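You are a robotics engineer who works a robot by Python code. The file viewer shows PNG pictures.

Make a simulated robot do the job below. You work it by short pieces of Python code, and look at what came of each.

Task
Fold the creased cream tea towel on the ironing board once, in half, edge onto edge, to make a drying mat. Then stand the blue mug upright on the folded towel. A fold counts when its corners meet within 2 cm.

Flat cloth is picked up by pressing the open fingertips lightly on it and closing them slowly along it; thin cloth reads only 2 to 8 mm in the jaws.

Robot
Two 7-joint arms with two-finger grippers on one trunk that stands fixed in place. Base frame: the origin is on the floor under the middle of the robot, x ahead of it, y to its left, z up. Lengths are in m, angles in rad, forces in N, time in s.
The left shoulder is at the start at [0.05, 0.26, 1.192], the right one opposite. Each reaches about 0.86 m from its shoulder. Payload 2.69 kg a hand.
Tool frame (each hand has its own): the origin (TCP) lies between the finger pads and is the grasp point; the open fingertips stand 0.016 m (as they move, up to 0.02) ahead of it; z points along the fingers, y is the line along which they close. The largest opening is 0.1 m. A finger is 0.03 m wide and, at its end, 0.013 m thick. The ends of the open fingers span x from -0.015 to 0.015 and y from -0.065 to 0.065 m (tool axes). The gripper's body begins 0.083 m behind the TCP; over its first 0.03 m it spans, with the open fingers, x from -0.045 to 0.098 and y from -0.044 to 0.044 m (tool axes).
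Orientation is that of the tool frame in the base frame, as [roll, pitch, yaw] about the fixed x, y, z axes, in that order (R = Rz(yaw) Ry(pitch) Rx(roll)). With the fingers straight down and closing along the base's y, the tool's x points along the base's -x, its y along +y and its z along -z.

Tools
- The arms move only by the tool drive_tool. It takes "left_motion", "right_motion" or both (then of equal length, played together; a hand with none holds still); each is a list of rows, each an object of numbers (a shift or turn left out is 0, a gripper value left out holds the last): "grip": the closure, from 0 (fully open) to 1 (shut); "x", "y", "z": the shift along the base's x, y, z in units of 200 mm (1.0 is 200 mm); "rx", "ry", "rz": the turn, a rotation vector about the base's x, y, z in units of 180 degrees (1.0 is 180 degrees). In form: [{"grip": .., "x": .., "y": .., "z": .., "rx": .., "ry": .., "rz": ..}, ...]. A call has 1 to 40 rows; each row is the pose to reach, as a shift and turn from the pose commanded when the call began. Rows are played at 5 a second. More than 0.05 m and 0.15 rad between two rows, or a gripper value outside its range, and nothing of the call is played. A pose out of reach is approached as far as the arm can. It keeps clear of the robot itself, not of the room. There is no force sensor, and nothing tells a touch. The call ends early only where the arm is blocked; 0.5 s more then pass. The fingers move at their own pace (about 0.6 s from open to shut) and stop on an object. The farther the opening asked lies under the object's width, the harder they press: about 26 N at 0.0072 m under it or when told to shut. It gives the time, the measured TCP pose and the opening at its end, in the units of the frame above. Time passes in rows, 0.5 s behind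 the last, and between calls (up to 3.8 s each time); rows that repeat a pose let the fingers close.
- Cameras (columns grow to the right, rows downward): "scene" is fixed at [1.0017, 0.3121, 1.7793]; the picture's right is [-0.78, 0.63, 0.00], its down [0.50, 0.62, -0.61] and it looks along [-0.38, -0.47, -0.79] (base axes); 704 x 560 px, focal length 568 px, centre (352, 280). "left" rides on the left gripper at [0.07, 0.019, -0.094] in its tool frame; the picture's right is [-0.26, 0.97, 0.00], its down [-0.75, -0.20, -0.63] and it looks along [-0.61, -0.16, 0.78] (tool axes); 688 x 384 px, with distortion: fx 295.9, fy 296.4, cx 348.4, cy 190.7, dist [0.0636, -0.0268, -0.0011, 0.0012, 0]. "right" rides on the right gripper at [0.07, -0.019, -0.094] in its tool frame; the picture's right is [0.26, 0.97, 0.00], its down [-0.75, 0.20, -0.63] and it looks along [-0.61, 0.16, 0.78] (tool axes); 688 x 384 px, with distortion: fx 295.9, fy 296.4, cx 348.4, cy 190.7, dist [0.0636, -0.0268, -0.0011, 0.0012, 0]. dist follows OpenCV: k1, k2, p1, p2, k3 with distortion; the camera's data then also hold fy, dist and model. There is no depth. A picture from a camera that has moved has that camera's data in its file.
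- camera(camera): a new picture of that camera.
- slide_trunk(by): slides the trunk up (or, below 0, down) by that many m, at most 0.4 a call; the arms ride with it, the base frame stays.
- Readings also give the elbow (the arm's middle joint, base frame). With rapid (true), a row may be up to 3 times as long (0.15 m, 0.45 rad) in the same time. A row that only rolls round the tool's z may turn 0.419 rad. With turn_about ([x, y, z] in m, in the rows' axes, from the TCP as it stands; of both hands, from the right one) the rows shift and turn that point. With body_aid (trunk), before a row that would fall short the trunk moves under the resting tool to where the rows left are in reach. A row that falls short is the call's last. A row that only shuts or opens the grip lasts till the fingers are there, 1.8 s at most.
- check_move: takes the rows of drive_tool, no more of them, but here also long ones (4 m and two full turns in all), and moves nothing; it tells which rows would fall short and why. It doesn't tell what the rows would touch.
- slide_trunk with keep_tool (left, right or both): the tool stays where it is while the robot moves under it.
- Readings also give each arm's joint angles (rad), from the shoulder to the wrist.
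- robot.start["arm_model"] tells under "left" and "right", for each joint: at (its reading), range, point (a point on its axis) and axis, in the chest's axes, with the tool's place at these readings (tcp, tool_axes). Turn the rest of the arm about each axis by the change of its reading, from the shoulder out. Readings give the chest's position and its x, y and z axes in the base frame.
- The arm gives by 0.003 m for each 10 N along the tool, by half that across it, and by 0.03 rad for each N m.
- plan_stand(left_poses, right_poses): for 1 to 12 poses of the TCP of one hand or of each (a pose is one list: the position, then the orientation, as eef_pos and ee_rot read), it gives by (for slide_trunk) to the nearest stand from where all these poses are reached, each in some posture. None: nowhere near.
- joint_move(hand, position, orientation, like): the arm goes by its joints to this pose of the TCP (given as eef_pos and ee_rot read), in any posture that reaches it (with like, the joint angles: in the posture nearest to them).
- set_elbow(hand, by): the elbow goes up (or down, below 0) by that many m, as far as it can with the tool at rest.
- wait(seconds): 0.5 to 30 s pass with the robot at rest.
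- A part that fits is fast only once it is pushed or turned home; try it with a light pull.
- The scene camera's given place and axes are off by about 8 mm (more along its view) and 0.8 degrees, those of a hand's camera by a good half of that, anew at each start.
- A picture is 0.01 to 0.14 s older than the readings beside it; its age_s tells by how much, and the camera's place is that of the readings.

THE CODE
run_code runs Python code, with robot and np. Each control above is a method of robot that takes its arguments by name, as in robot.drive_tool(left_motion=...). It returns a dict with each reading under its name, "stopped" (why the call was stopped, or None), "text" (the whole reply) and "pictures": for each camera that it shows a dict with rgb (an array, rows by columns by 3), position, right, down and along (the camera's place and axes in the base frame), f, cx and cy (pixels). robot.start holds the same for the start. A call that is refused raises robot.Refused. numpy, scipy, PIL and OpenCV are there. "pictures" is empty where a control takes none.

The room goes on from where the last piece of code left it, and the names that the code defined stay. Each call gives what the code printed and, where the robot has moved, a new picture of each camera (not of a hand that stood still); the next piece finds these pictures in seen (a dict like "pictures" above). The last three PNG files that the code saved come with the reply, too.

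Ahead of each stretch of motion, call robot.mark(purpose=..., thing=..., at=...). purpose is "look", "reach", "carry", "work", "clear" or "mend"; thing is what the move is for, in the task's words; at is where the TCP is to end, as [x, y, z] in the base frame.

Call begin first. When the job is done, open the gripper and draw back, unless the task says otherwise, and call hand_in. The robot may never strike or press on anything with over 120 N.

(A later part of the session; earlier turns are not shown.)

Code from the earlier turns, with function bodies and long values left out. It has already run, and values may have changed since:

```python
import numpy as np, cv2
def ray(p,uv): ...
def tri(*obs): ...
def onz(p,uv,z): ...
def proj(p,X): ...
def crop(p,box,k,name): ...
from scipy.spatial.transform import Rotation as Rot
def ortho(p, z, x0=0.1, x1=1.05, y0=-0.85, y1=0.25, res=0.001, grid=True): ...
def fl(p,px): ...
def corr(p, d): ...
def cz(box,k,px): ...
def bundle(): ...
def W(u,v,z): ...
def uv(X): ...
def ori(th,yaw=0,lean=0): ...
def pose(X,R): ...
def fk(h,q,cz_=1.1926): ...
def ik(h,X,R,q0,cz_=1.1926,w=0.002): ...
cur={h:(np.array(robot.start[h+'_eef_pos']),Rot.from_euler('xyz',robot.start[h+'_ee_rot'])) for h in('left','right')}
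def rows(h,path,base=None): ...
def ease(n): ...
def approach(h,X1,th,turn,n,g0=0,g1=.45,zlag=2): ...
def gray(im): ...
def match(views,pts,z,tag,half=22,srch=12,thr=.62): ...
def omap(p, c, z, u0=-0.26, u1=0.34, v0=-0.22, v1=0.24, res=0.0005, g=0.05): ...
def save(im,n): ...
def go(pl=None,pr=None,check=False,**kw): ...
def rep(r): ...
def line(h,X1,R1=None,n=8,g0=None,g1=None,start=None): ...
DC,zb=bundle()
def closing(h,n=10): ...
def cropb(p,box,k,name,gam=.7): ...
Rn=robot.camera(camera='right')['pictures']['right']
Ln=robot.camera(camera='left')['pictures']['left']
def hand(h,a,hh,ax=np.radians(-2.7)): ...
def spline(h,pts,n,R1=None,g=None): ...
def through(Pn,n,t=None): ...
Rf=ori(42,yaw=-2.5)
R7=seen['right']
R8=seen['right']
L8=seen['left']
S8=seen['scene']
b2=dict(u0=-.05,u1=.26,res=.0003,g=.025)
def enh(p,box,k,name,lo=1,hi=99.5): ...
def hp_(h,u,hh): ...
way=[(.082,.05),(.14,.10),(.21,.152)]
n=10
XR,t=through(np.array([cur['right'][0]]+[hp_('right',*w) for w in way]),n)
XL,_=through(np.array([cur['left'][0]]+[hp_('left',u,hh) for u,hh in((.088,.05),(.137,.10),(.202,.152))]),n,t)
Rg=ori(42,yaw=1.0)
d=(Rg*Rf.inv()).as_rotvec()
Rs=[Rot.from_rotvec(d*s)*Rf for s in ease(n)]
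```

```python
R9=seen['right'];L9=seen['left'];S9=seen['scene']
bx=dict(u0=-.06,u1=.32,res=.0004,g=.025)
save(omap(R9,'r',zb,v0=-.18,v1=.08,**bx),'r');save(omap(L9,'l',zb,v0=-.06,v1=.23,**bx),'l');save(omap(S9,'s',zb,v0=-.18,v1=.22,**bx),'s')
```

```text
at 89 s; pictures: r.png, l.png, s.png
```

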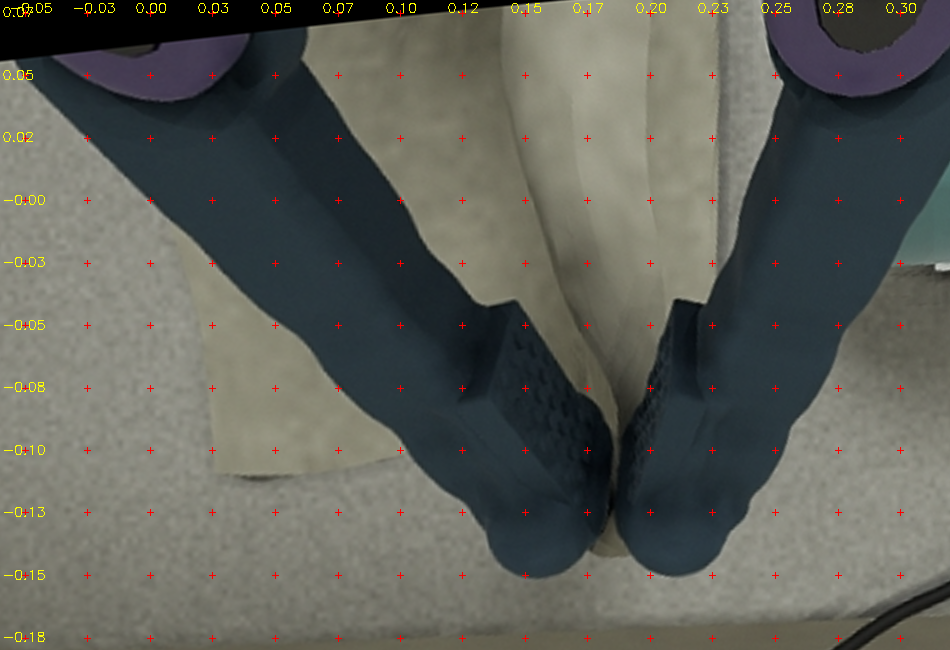

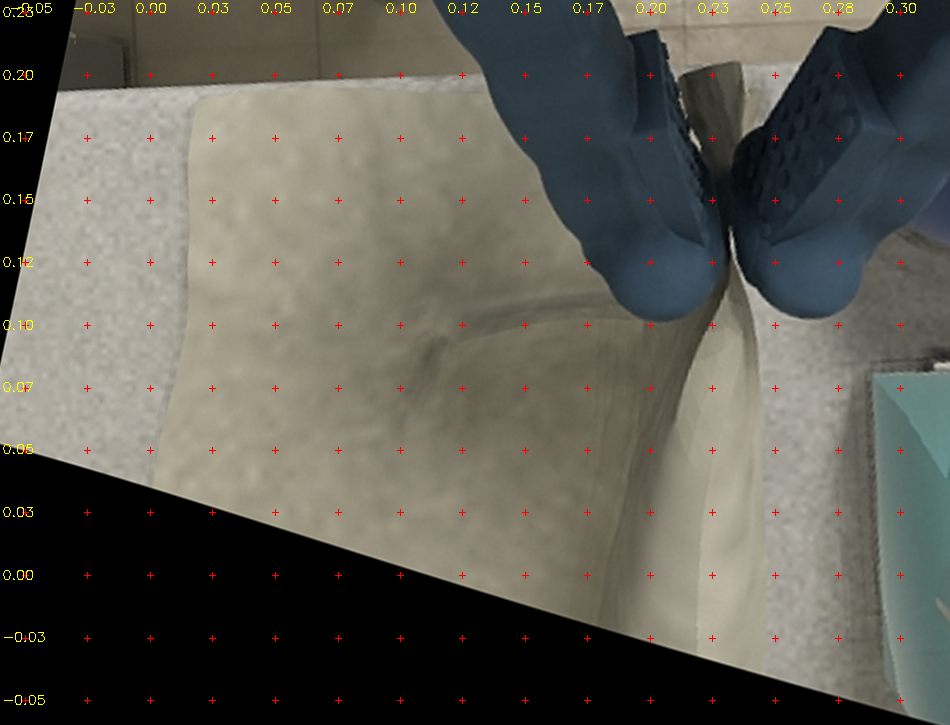

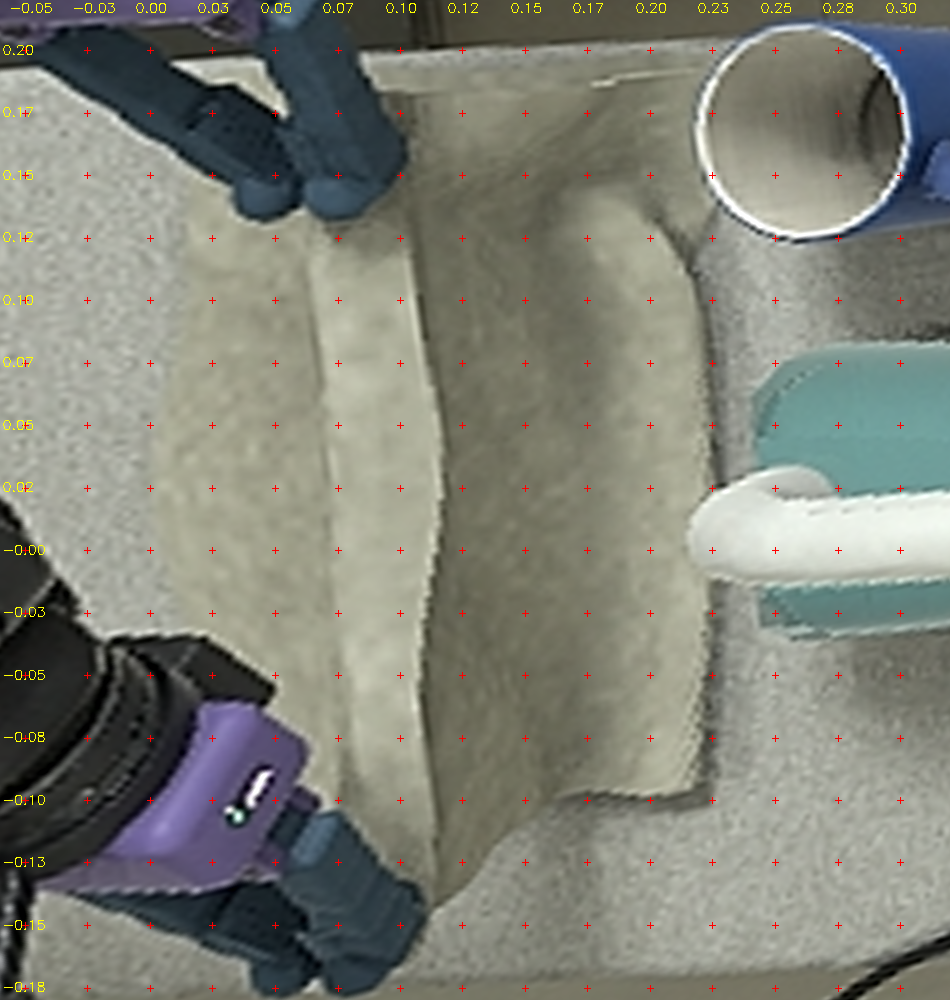

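```python
wr=[(.232,.176),(.256,.178),(.252,.158),(.212,.143),(.17,.11),(.13,.074),(.095,.042),(.072,.0175)]
wl=[(.222,.176),(.245,.178),(.241,.158),(.202,.143),(.16,.11),(.12,.074),(.086,.042),(.0635,.0175)]
n=22
PR=np.array([cur['right'][0]]+[hp_('right',*w) for w in wr]);PL=np.array([cur['left'][0]]+[hp_('left',*w) for w in wl])
t=np.r_[0,np.cumsum(np.sqrt(np.linalg.norm(np.diff(PR,axis=0),axis=1)))]
XR,_=through(PR,n,t);XL,_=through(PL,n,t)
print(np.array([uv(x) for x in XR])[:,[0,2]].T)
pl=[(x,Rg,None) for x in XL];pr=[(x,Rg,None) for x in XR]
tx=robot.check_move(left_motion=rows('left',pl),right_motion=rows('right',pr))['text'];print(tx)
if tx.startswith('every'):
    robot.mark(purpose='work',thing='cream tea towel',at=[float(a) for a in XR[-1]])
    r=go(pl,pr)
```

```text
[[0.2141 0.2194 0.2266 0.2368 0.2488 0.2572 0.2565 0.2468 0.2304 0.2117
  0.1946 0.1791 0.1643 0.1496 0.1353 0.1217 0.1094 0.0986 0.0898 0.0826
  0.0767 0.072 ]
 [1.0491 1.0562 1.0634 1.0693 1.0716 1.0672 1.0557 1.0452 1.0395 1.0339
  1.0235 1.0099 0.9956 0.9822 0.9696 0.9577 0.9466 0.9365 0.9277 0.9201
  0.9137 0.9085]]
every row is in reach
t 98.0 stopped None chest [-0.0006, -0.0005, 1.1992]
left uvz [0.0629 0.1669 0.9095] err [-0.0006  0.0024  0.001 ] rot err uvz [-0.005   0.0011  0.003 ] w 0.002 [1.377, -0.208, -1.808, 1.428, -2.417, 0.946, 1.166]
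right uvz [ 0.0714 -0.0917  0.9074] err [-0.0006 -0.0017 -0.0011] rot err uvz [-0.001   0.0019 -0.0027] w 0.001 [1.199, 0.853, -1.438, 1.496, -2.548, 1.375, 1.599]
at 98 s; pictures: scene, right, left
```

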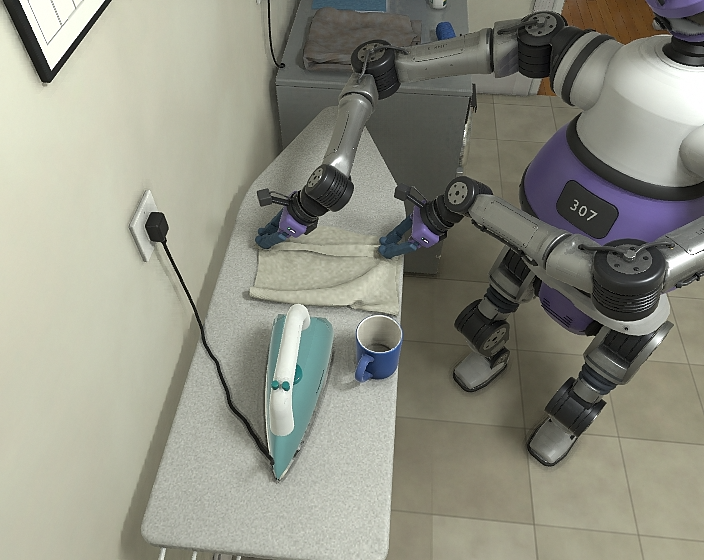

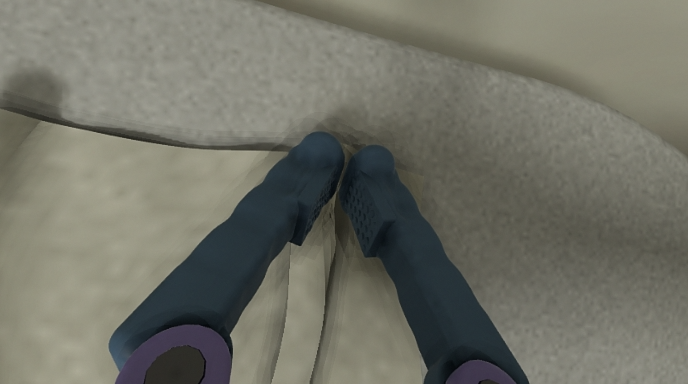

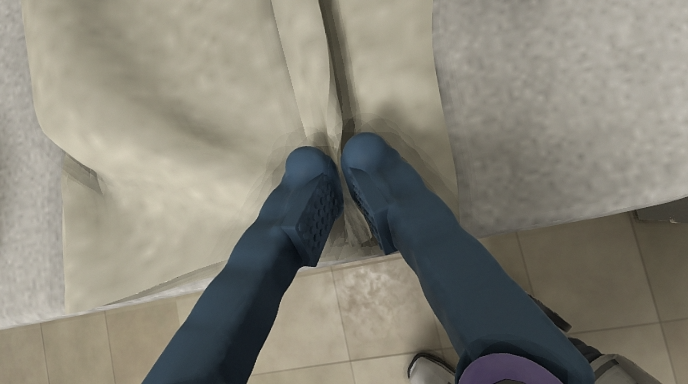

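```python
R10=seen['right'];L10=seen['left'];S10=seen['scene']
b2=dict(u0=-.05,u1=.26,res=.0003,g=.025)
save(omap(R10,'r',zb+.003,v0=-.17,v1=.03,**b2),'r');save(omap(L10,'l',zb+.003,v0=.02,v1=.23,**b2),'l');cropb(S10,(235,205,425,325),7,'s',1)
```

```text
at 98 s; pictures: r.png, l.png, s.png
```

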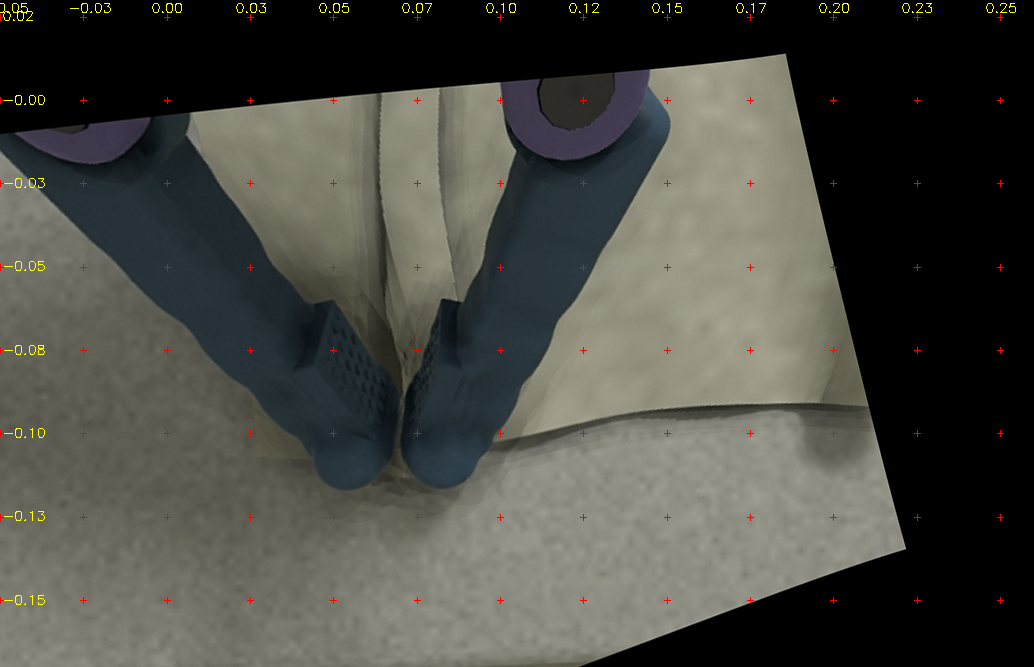

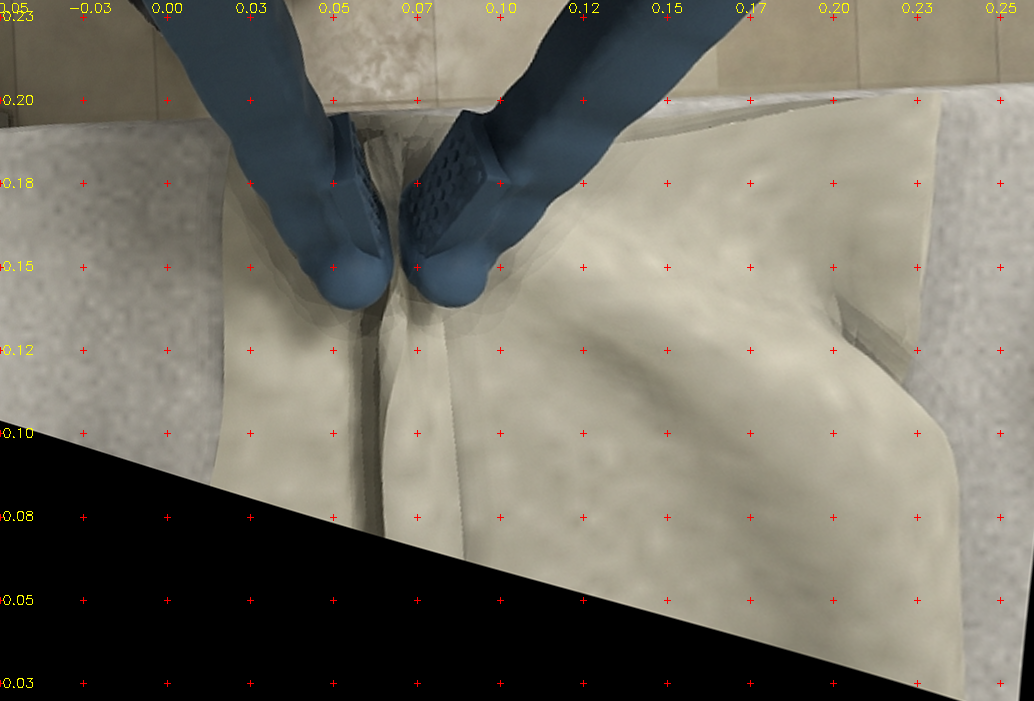

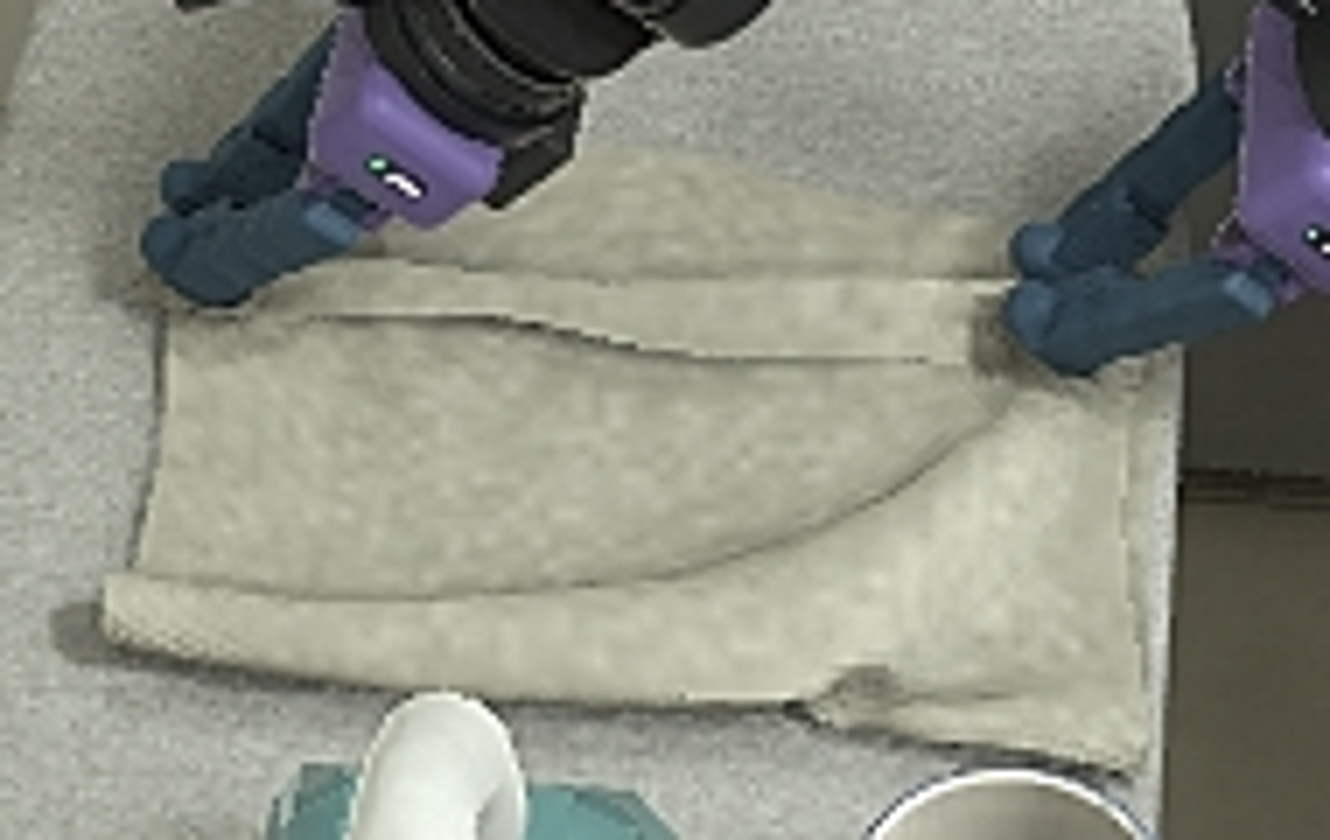

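```python
robot.mark(purpose='work',thing='cream tea towel',at=[float(a) for a in cur['right'][0]])
r=go([(cur['left'][0],Rg,.82)],[(cur['right'][0],Rg,.82)])
```

```text
t 98.6 stopped None chest [-0.0006, -0.0005, 1.1992]
left uvz [0.0629 0.1667 0.9093] err [-0.0006  0.0022  0.0008] rot err uvz [-0.005   0.0011  0.003 ] w 0.0179 [1.377, -0.208, -1.808, 1.428, -2.419, 0.944, 1.166]
right uvz [ 0.0713 -0.0916  0.9073] err [-0.0007 -0.0016 -0.0012] rot err uvz [-0.001   0.0019 -0.0027] w 0.0181 [1.199, 0.853, -1.438, 1.496, -2.548, 1.377, 1.599]
at 99 s; pictures: scene, right, left
```

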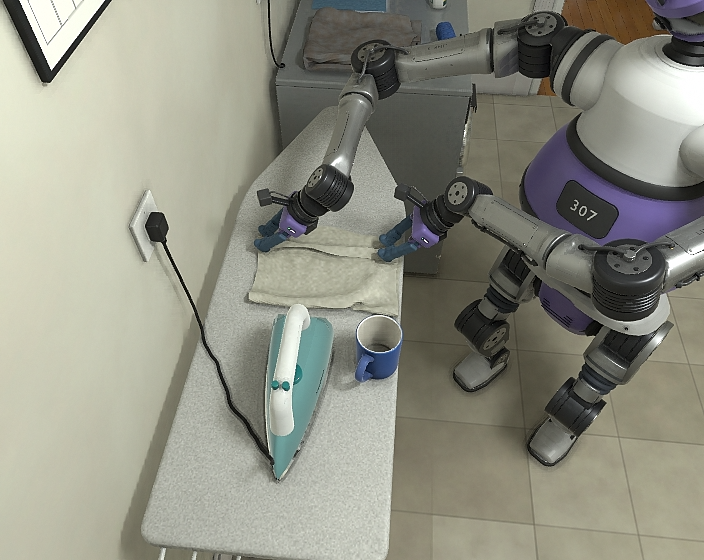

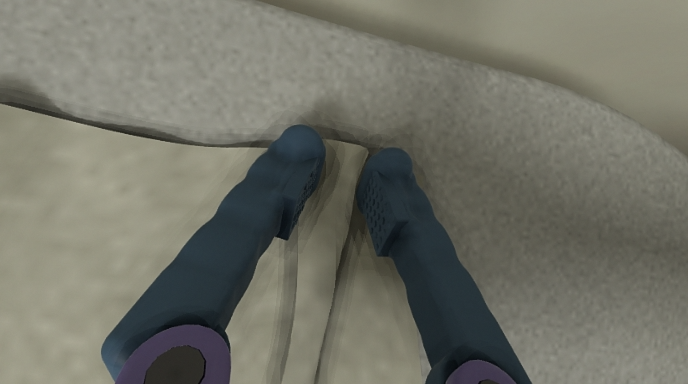

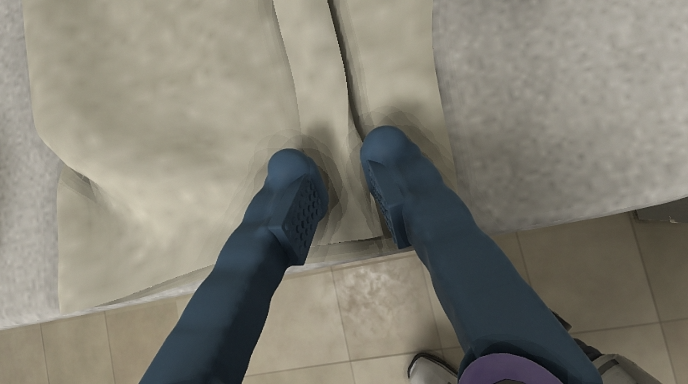

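```python
R11=seen['right'];L11=seen['left'];S11=seen['scene']
b3=dict(u0=-.02,u1=.18,res=.0002,g=.025)
save(omap(R11,'r',zb+.006,v0=-.14,v1=.01,**b3),'r');save(omap(L11,'l',zb+.006,v0=.06,v1=.215,**b3),'l');cropb(S11,(235,205,425,325),7,'s',1)
```

```text
at 99 s; pictures: r.png, l.png, s.png
```

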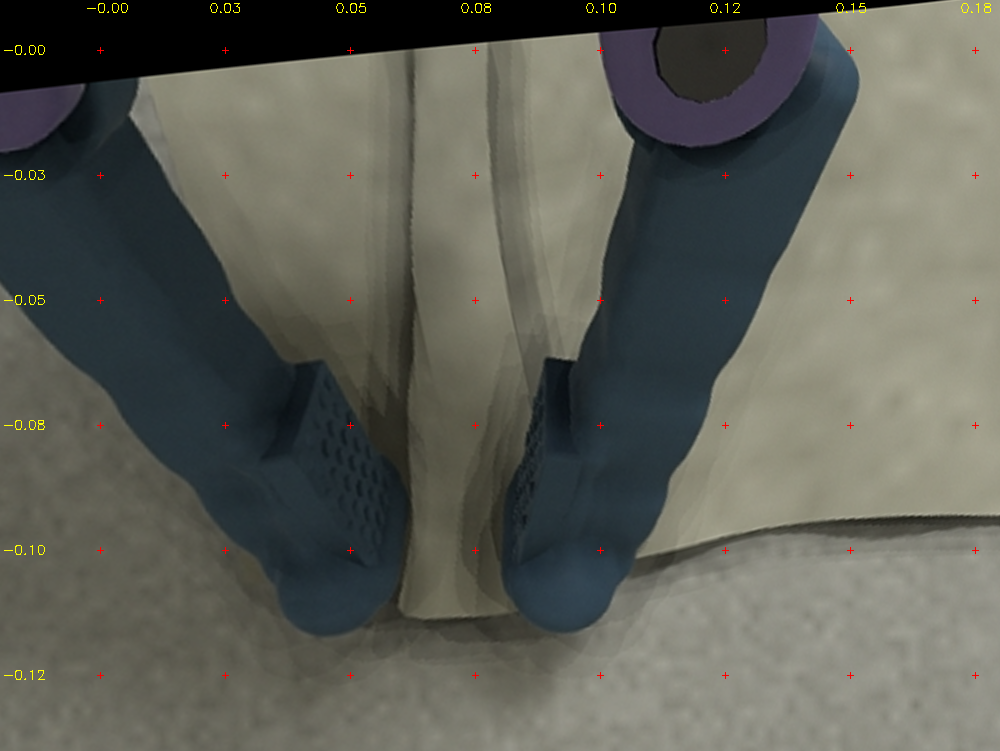

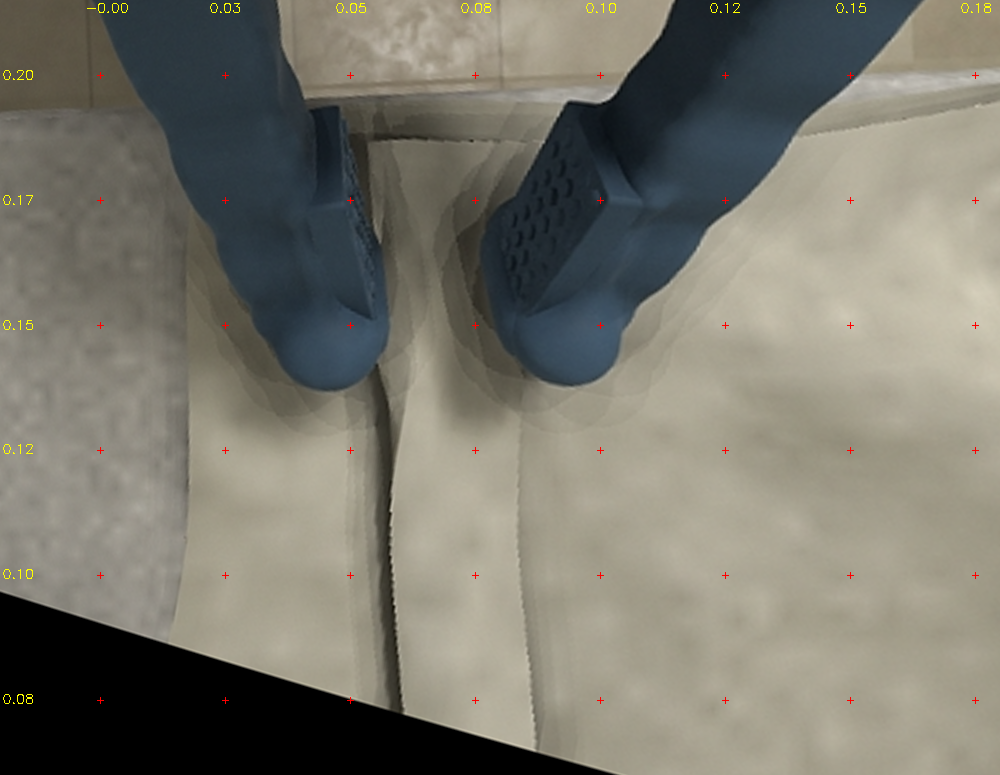

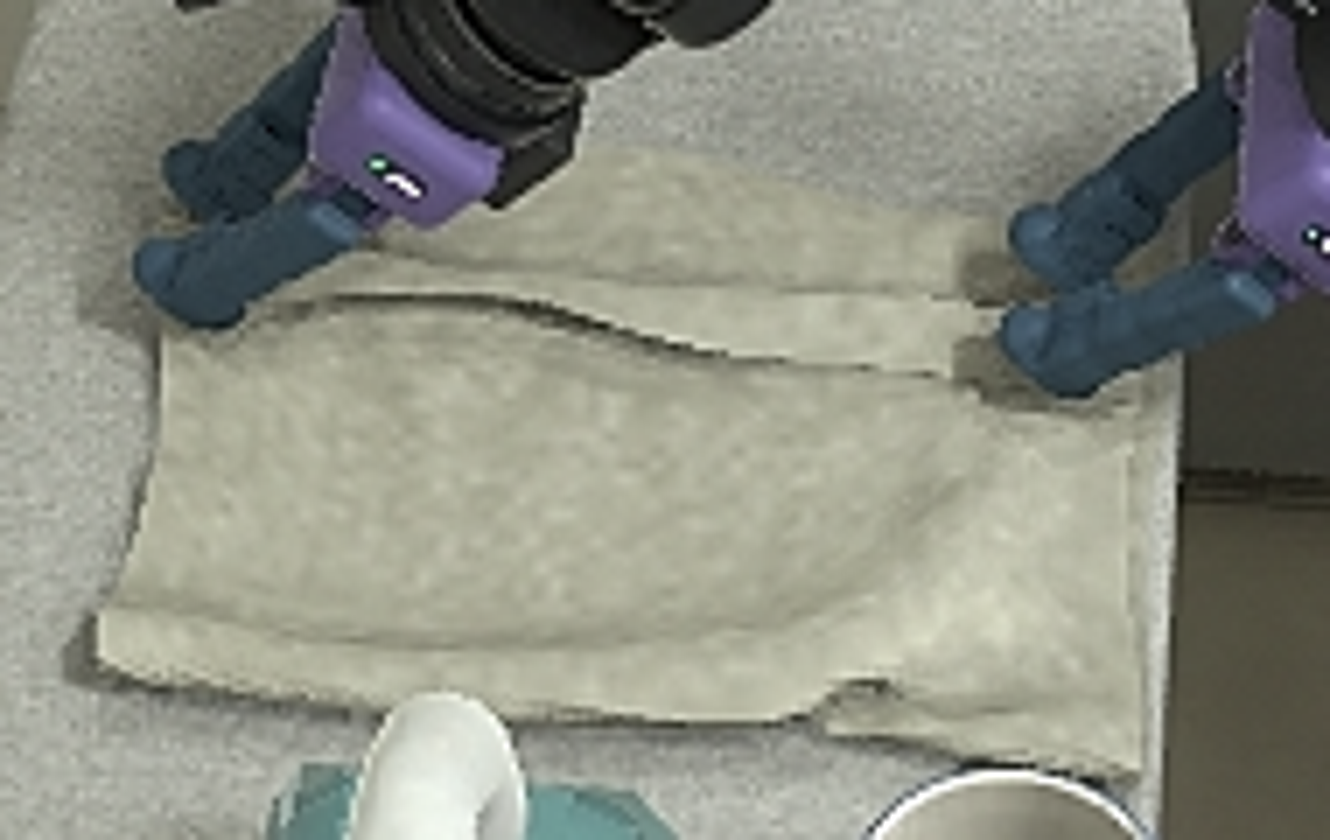

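```python
robot.mark(purpose='work',thing='cream tea towel',at=[float(a) for a in W(.01,-.09,.909)])
r=go(line('left',W(.0635-.031,.1645,.9075),n=5,g0=.82,g1=.6),line('right',W(.072-.031,-.090,.909),n=5,g0=.82,g1=.6))
def views(tag=None):
    global Rn,Ln,Sn
    Rn=robot.camera(camera='right')['pictures']['right'];Ln=robot.camera(camera='left')['pictures']['left'];Sn=robot.camera(camera='scene')['pictures']['scene']
    b3=dict(u0=-.04,u1=.16,res=.0002,g=.025)
    save(omap(Rn,'r',zb+.005,v0=-.14,v1=.01,**b3),'r');save(omap(Ln,'l',zb+.005,v0=.06,v1=.215,**b3),'l');cropb(Sn,(235,205,425,325),7,'s',1)
views()
```

```text
t 100.1 stopped None chest [0.0004, 0.0001, 1.1996]
left uvz [0.0324 0.1664 0.9073] err [-0.0001  0.0019 -0.0002] rot err uvz [-0.003   0.0026  0.0026] w 0.0404 [1.367, -0.276, -1.82, 1.407, -2.435, 0.974, 1.21]
right uvz [ 0.042  -0.0887  0.9079] err [ 0.001   0.0013 -0.0011] rot err uvz [-0.001   0.0019 -0.0027] w 0.04 [1.175, 0.948, -1.435, 1.59, -2.553, 1.367, 1.613]
at 100 s; pictures: scene, right, left, r.png, l.png, s.png
```

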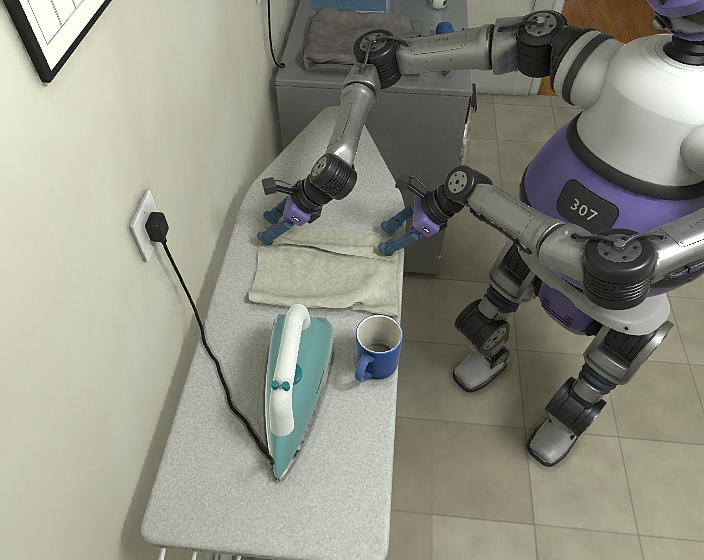

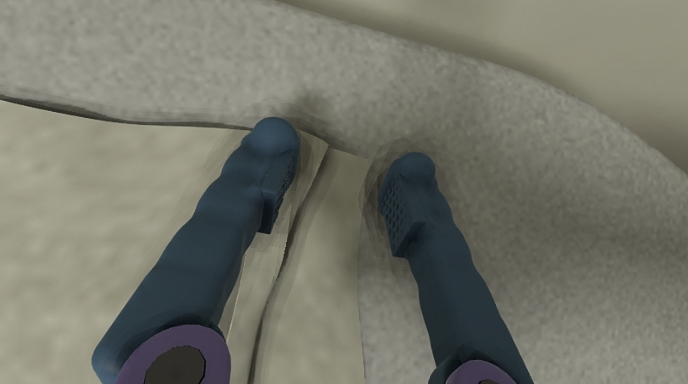

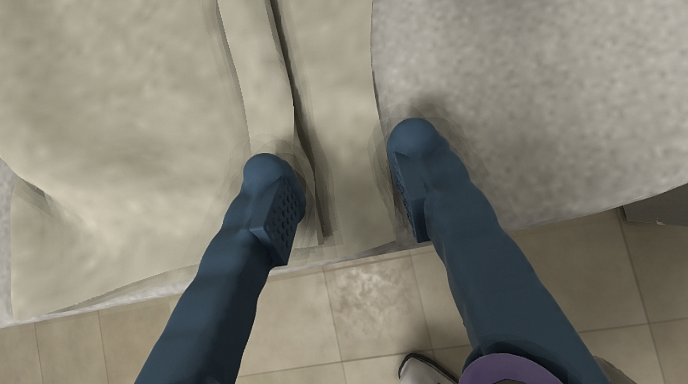

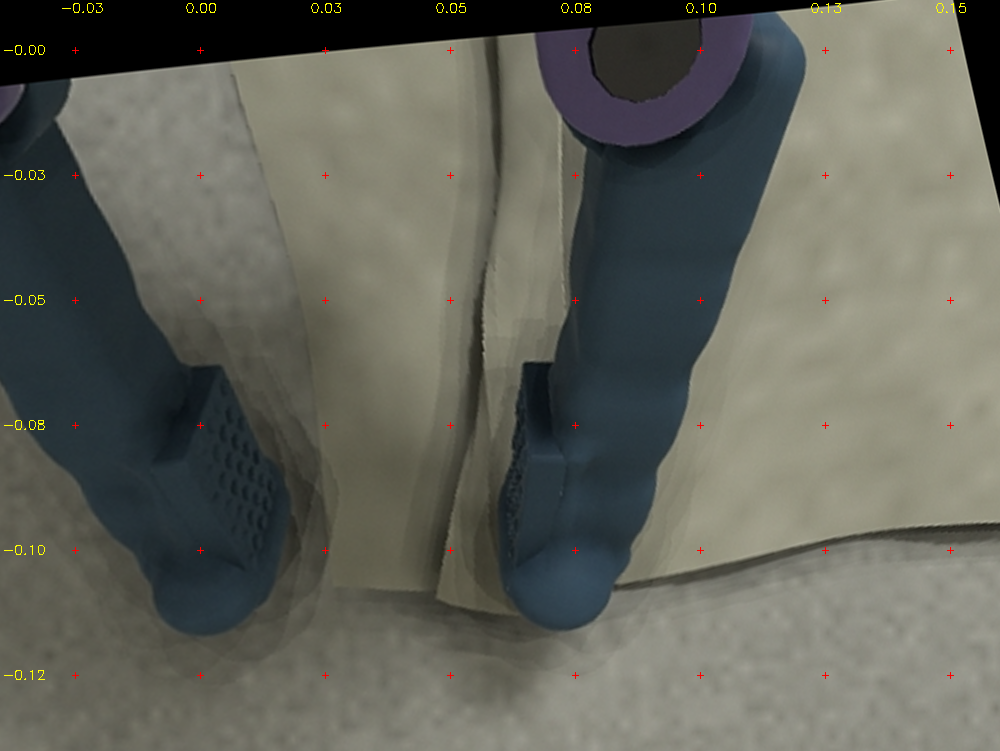

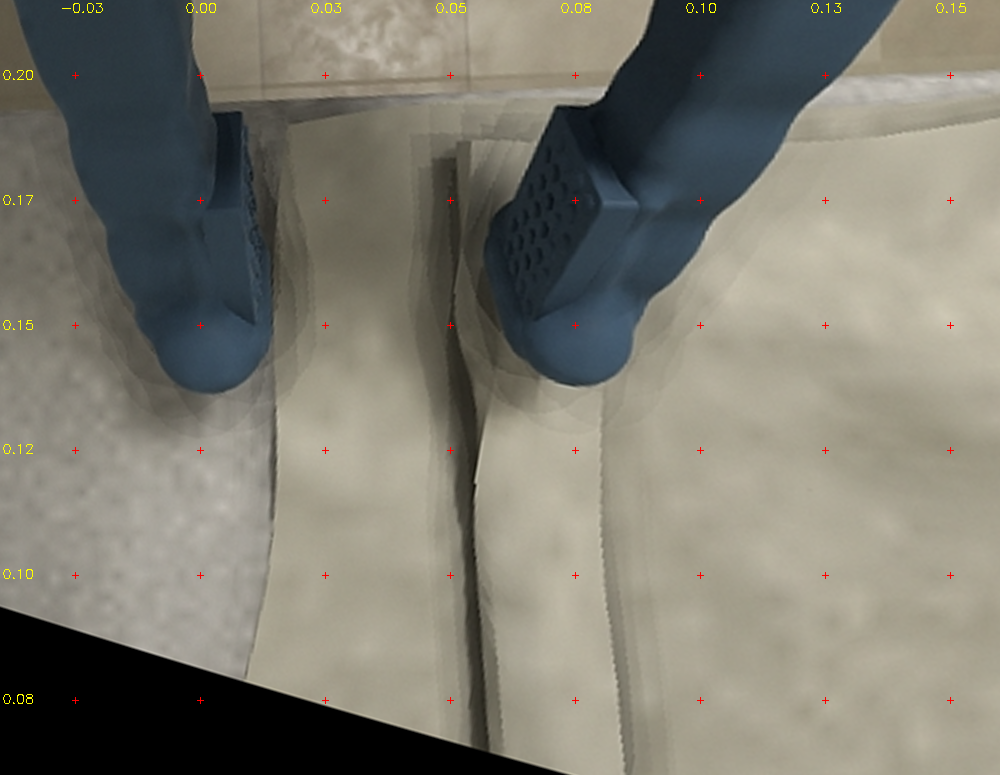

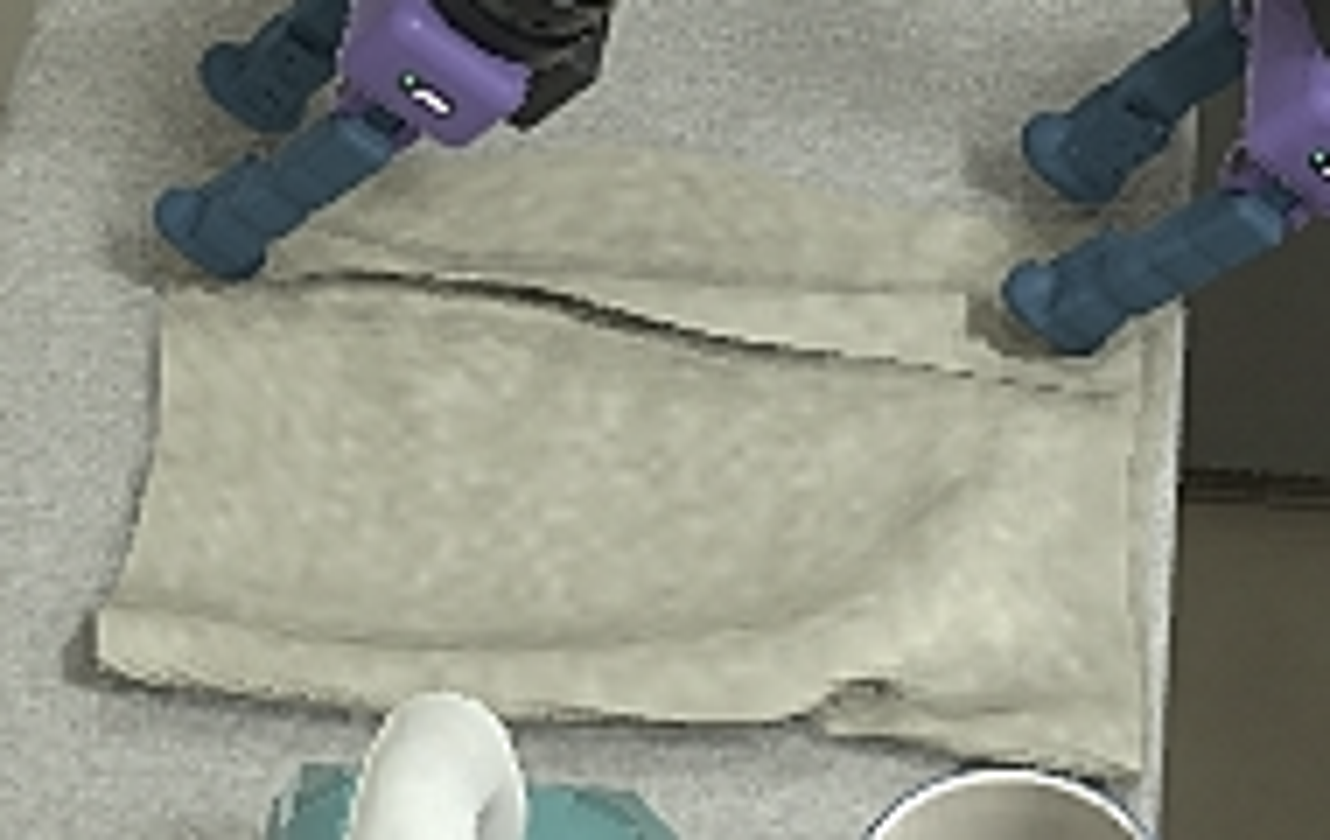

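```python
pl=[(W(u,.1655,z),Rg,None) for u,z in((.042,.9085),(.049,.9075),(.050,.9045),(.049,.9038),(.043,.9038),(.035,.9038),(.028,.9038),(.023,.9038))]
pr=line('right',W(.013,-.090,.909),n=8)
robot.mark(purpose='work',thing='cream tea towel',at=[float(a) for a in W(.013,-.09,.909)])
r=go(pl,pr);views()
```

```text
t 102.1 stopped None chest [0.0004, 0.0001, 1.1996]
left uvz [0.0217 0.167  0.9049] err [-0.0013  0.0015  0.0011] rot err uvz [-0.003   0.0011  0.003 ] w 0.0404 [1.353, -0.293, -1.82, 1.403, -2.45, 0.991, 1.22]
right uvz [ 0.0133 -0.0893  0.9092] err [0.0003 0.0007 0.0002] rot err uvz [-0.001   0.0019 -0.0027] w 0.04 [1.157, 1.026, -1.429, 1.658, -2.553, 1.351, 1.614]
at 102 s; pictures: scene, right, left, r.png, l.png, s.png
```

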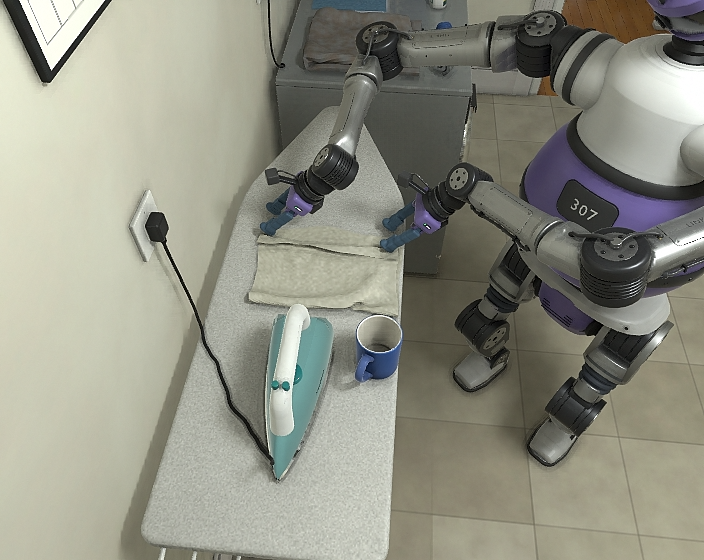

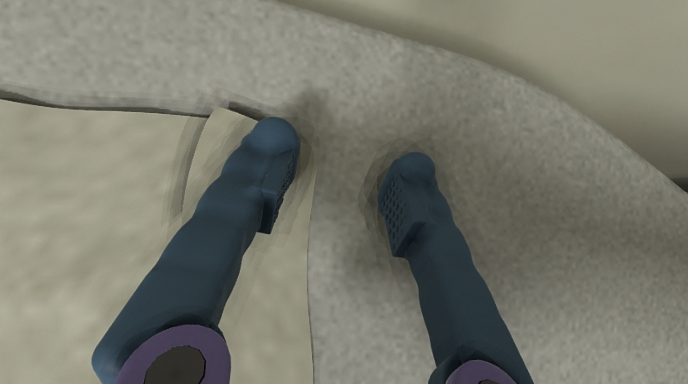

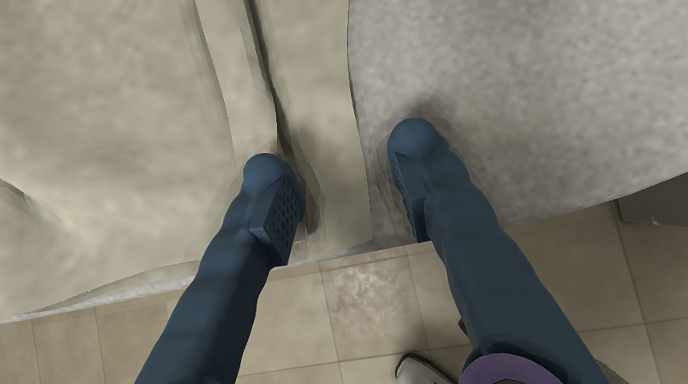

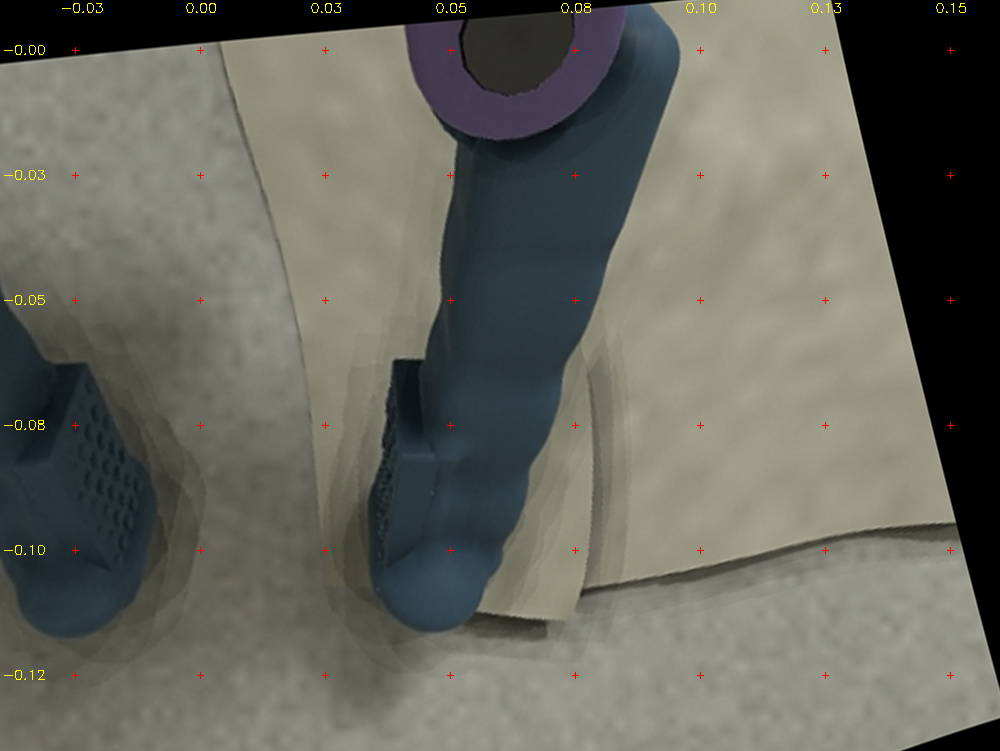

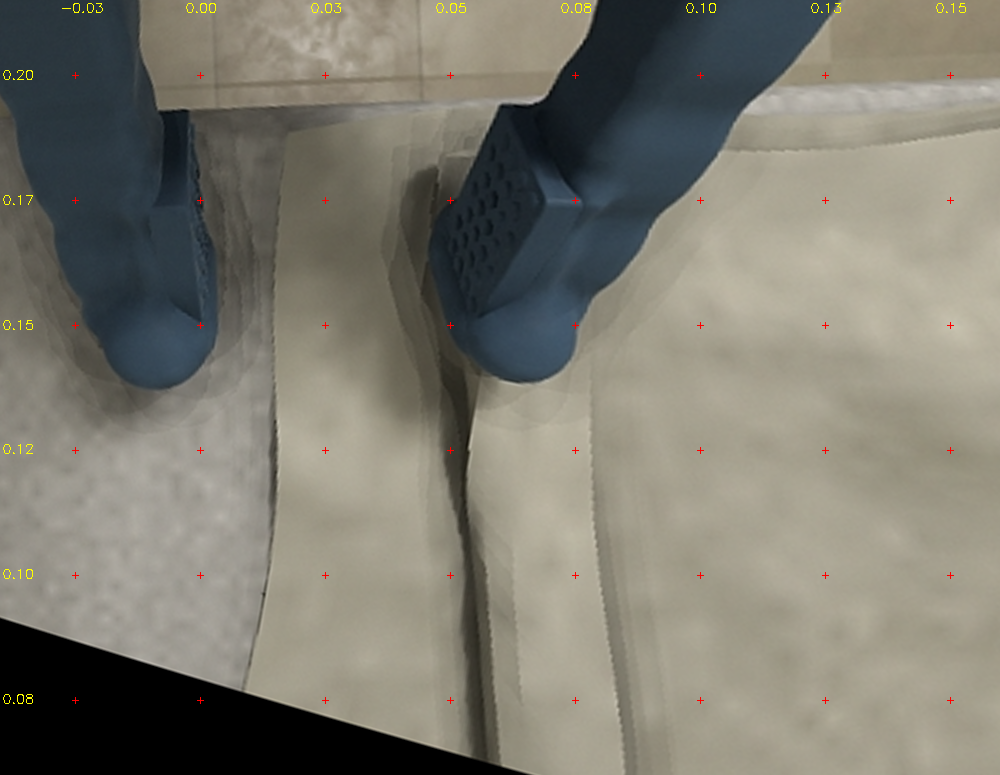

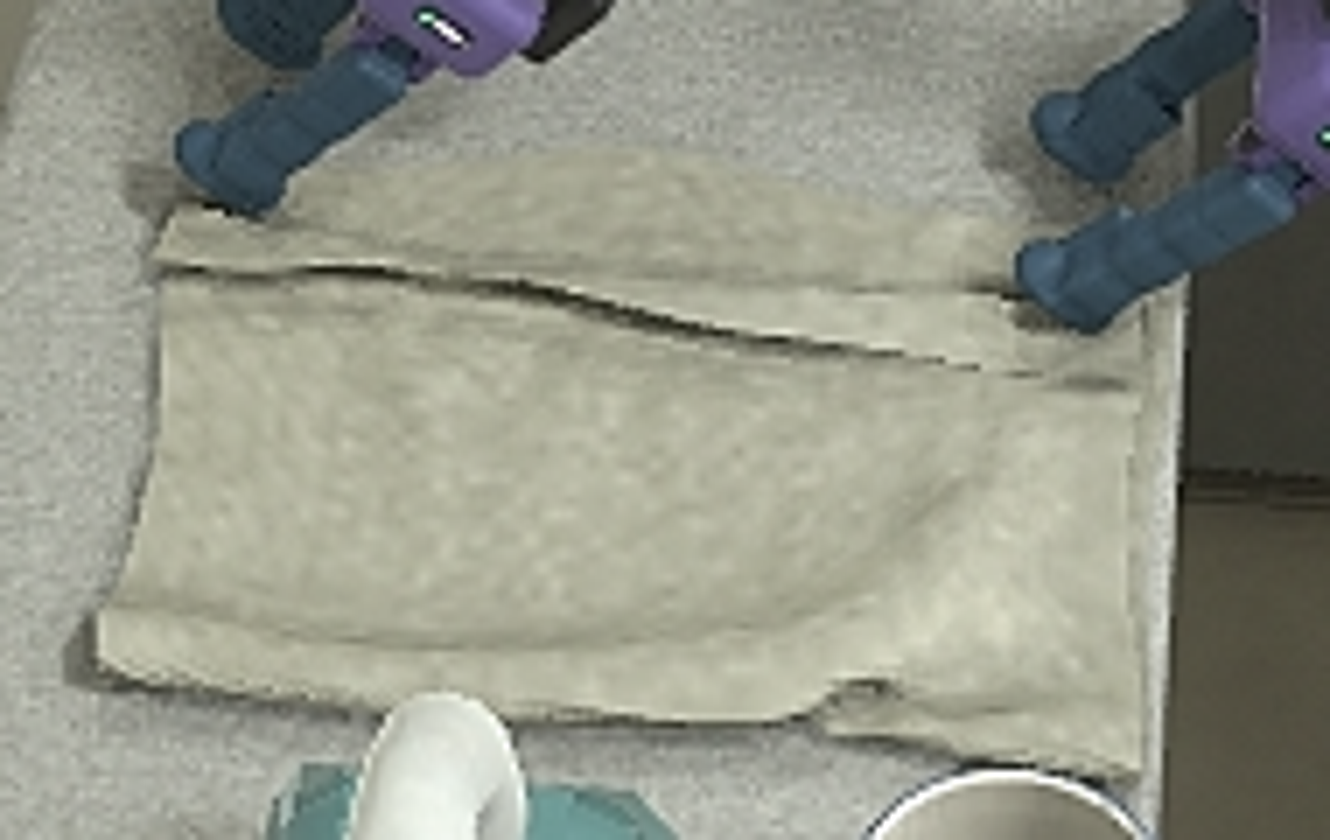

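```python
X,e=tri((corr(Sn,DC['s']),cz((235,205),7,(155,258))),(corr(Rn,DC['r']),(219,106)));print('corner A',uv(X),e)
def seq(h,pts,n,g0=None,g1=None,R=None):
    Pn=np.array([cur[h][0]]+[W(*p) for p in pts]);t=np.r_[0,np.cumsum(np.sqrt(np.linalg.norm(np.diff(Pn,axis=0),axis=1)))]
    from scipy.interpolate import PchipInterpolator
    Xs=PchipInterpolator(t,Pn)(ease(n)*t[-1]);R0=cur[h][1];d=((R or R0)*R0.inv()).as_rotvec()
    return [(x,Rot.from_rotvec(d*s)*R0,None if g1 is None else g0+(g1-g0)*min(1,1.5*s)) for x,s in zip(Xs,ease(n))]
robot.mark(purpose='mend',thing='cream tea towel',at=[float(a) for a in W(.058,-.088,.905)])
r=go(seq('left',[(.024,.1655,.918),(.045,.1655,.925),(.059,.1655,.917),(.060,.1655,.9042)],10,.6,.4),
     seq('right',[(.016,-.089,.923),(.04,-.088,.932),(.057,-.088,.922),(.058,-.088,.9052)],10,.6,.4));views()
```

```text
corner A [ 0.0725 -0.1138  0.8893] [0.0, 0.0]
t 104.7 stopped None chest [-0.0001, -0.0016, 1.1977]
left uvz [0.0621 0.1645 0.9049] err [ 0.0021 -0.001   0.0007] rot err uvz [-0.003   0.0026  0.0036] w 0.06 [1.379, -0.216, -1.822, 1.419, -2.419, 0.935, 1.176]
right uvz [ 0.0582 -0.0892  0.906 ] err [ 0.0002 -0.0012  0.0008] rot err uvz [-0.001   0.0034 -0.004 ] w 0.0594 [1.194, 0.895, -1.449, 1.541, -2.548, 1.372, 1.614]
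at 105 s; pictures: scene, right, left, r.png, l.png, s.png
```

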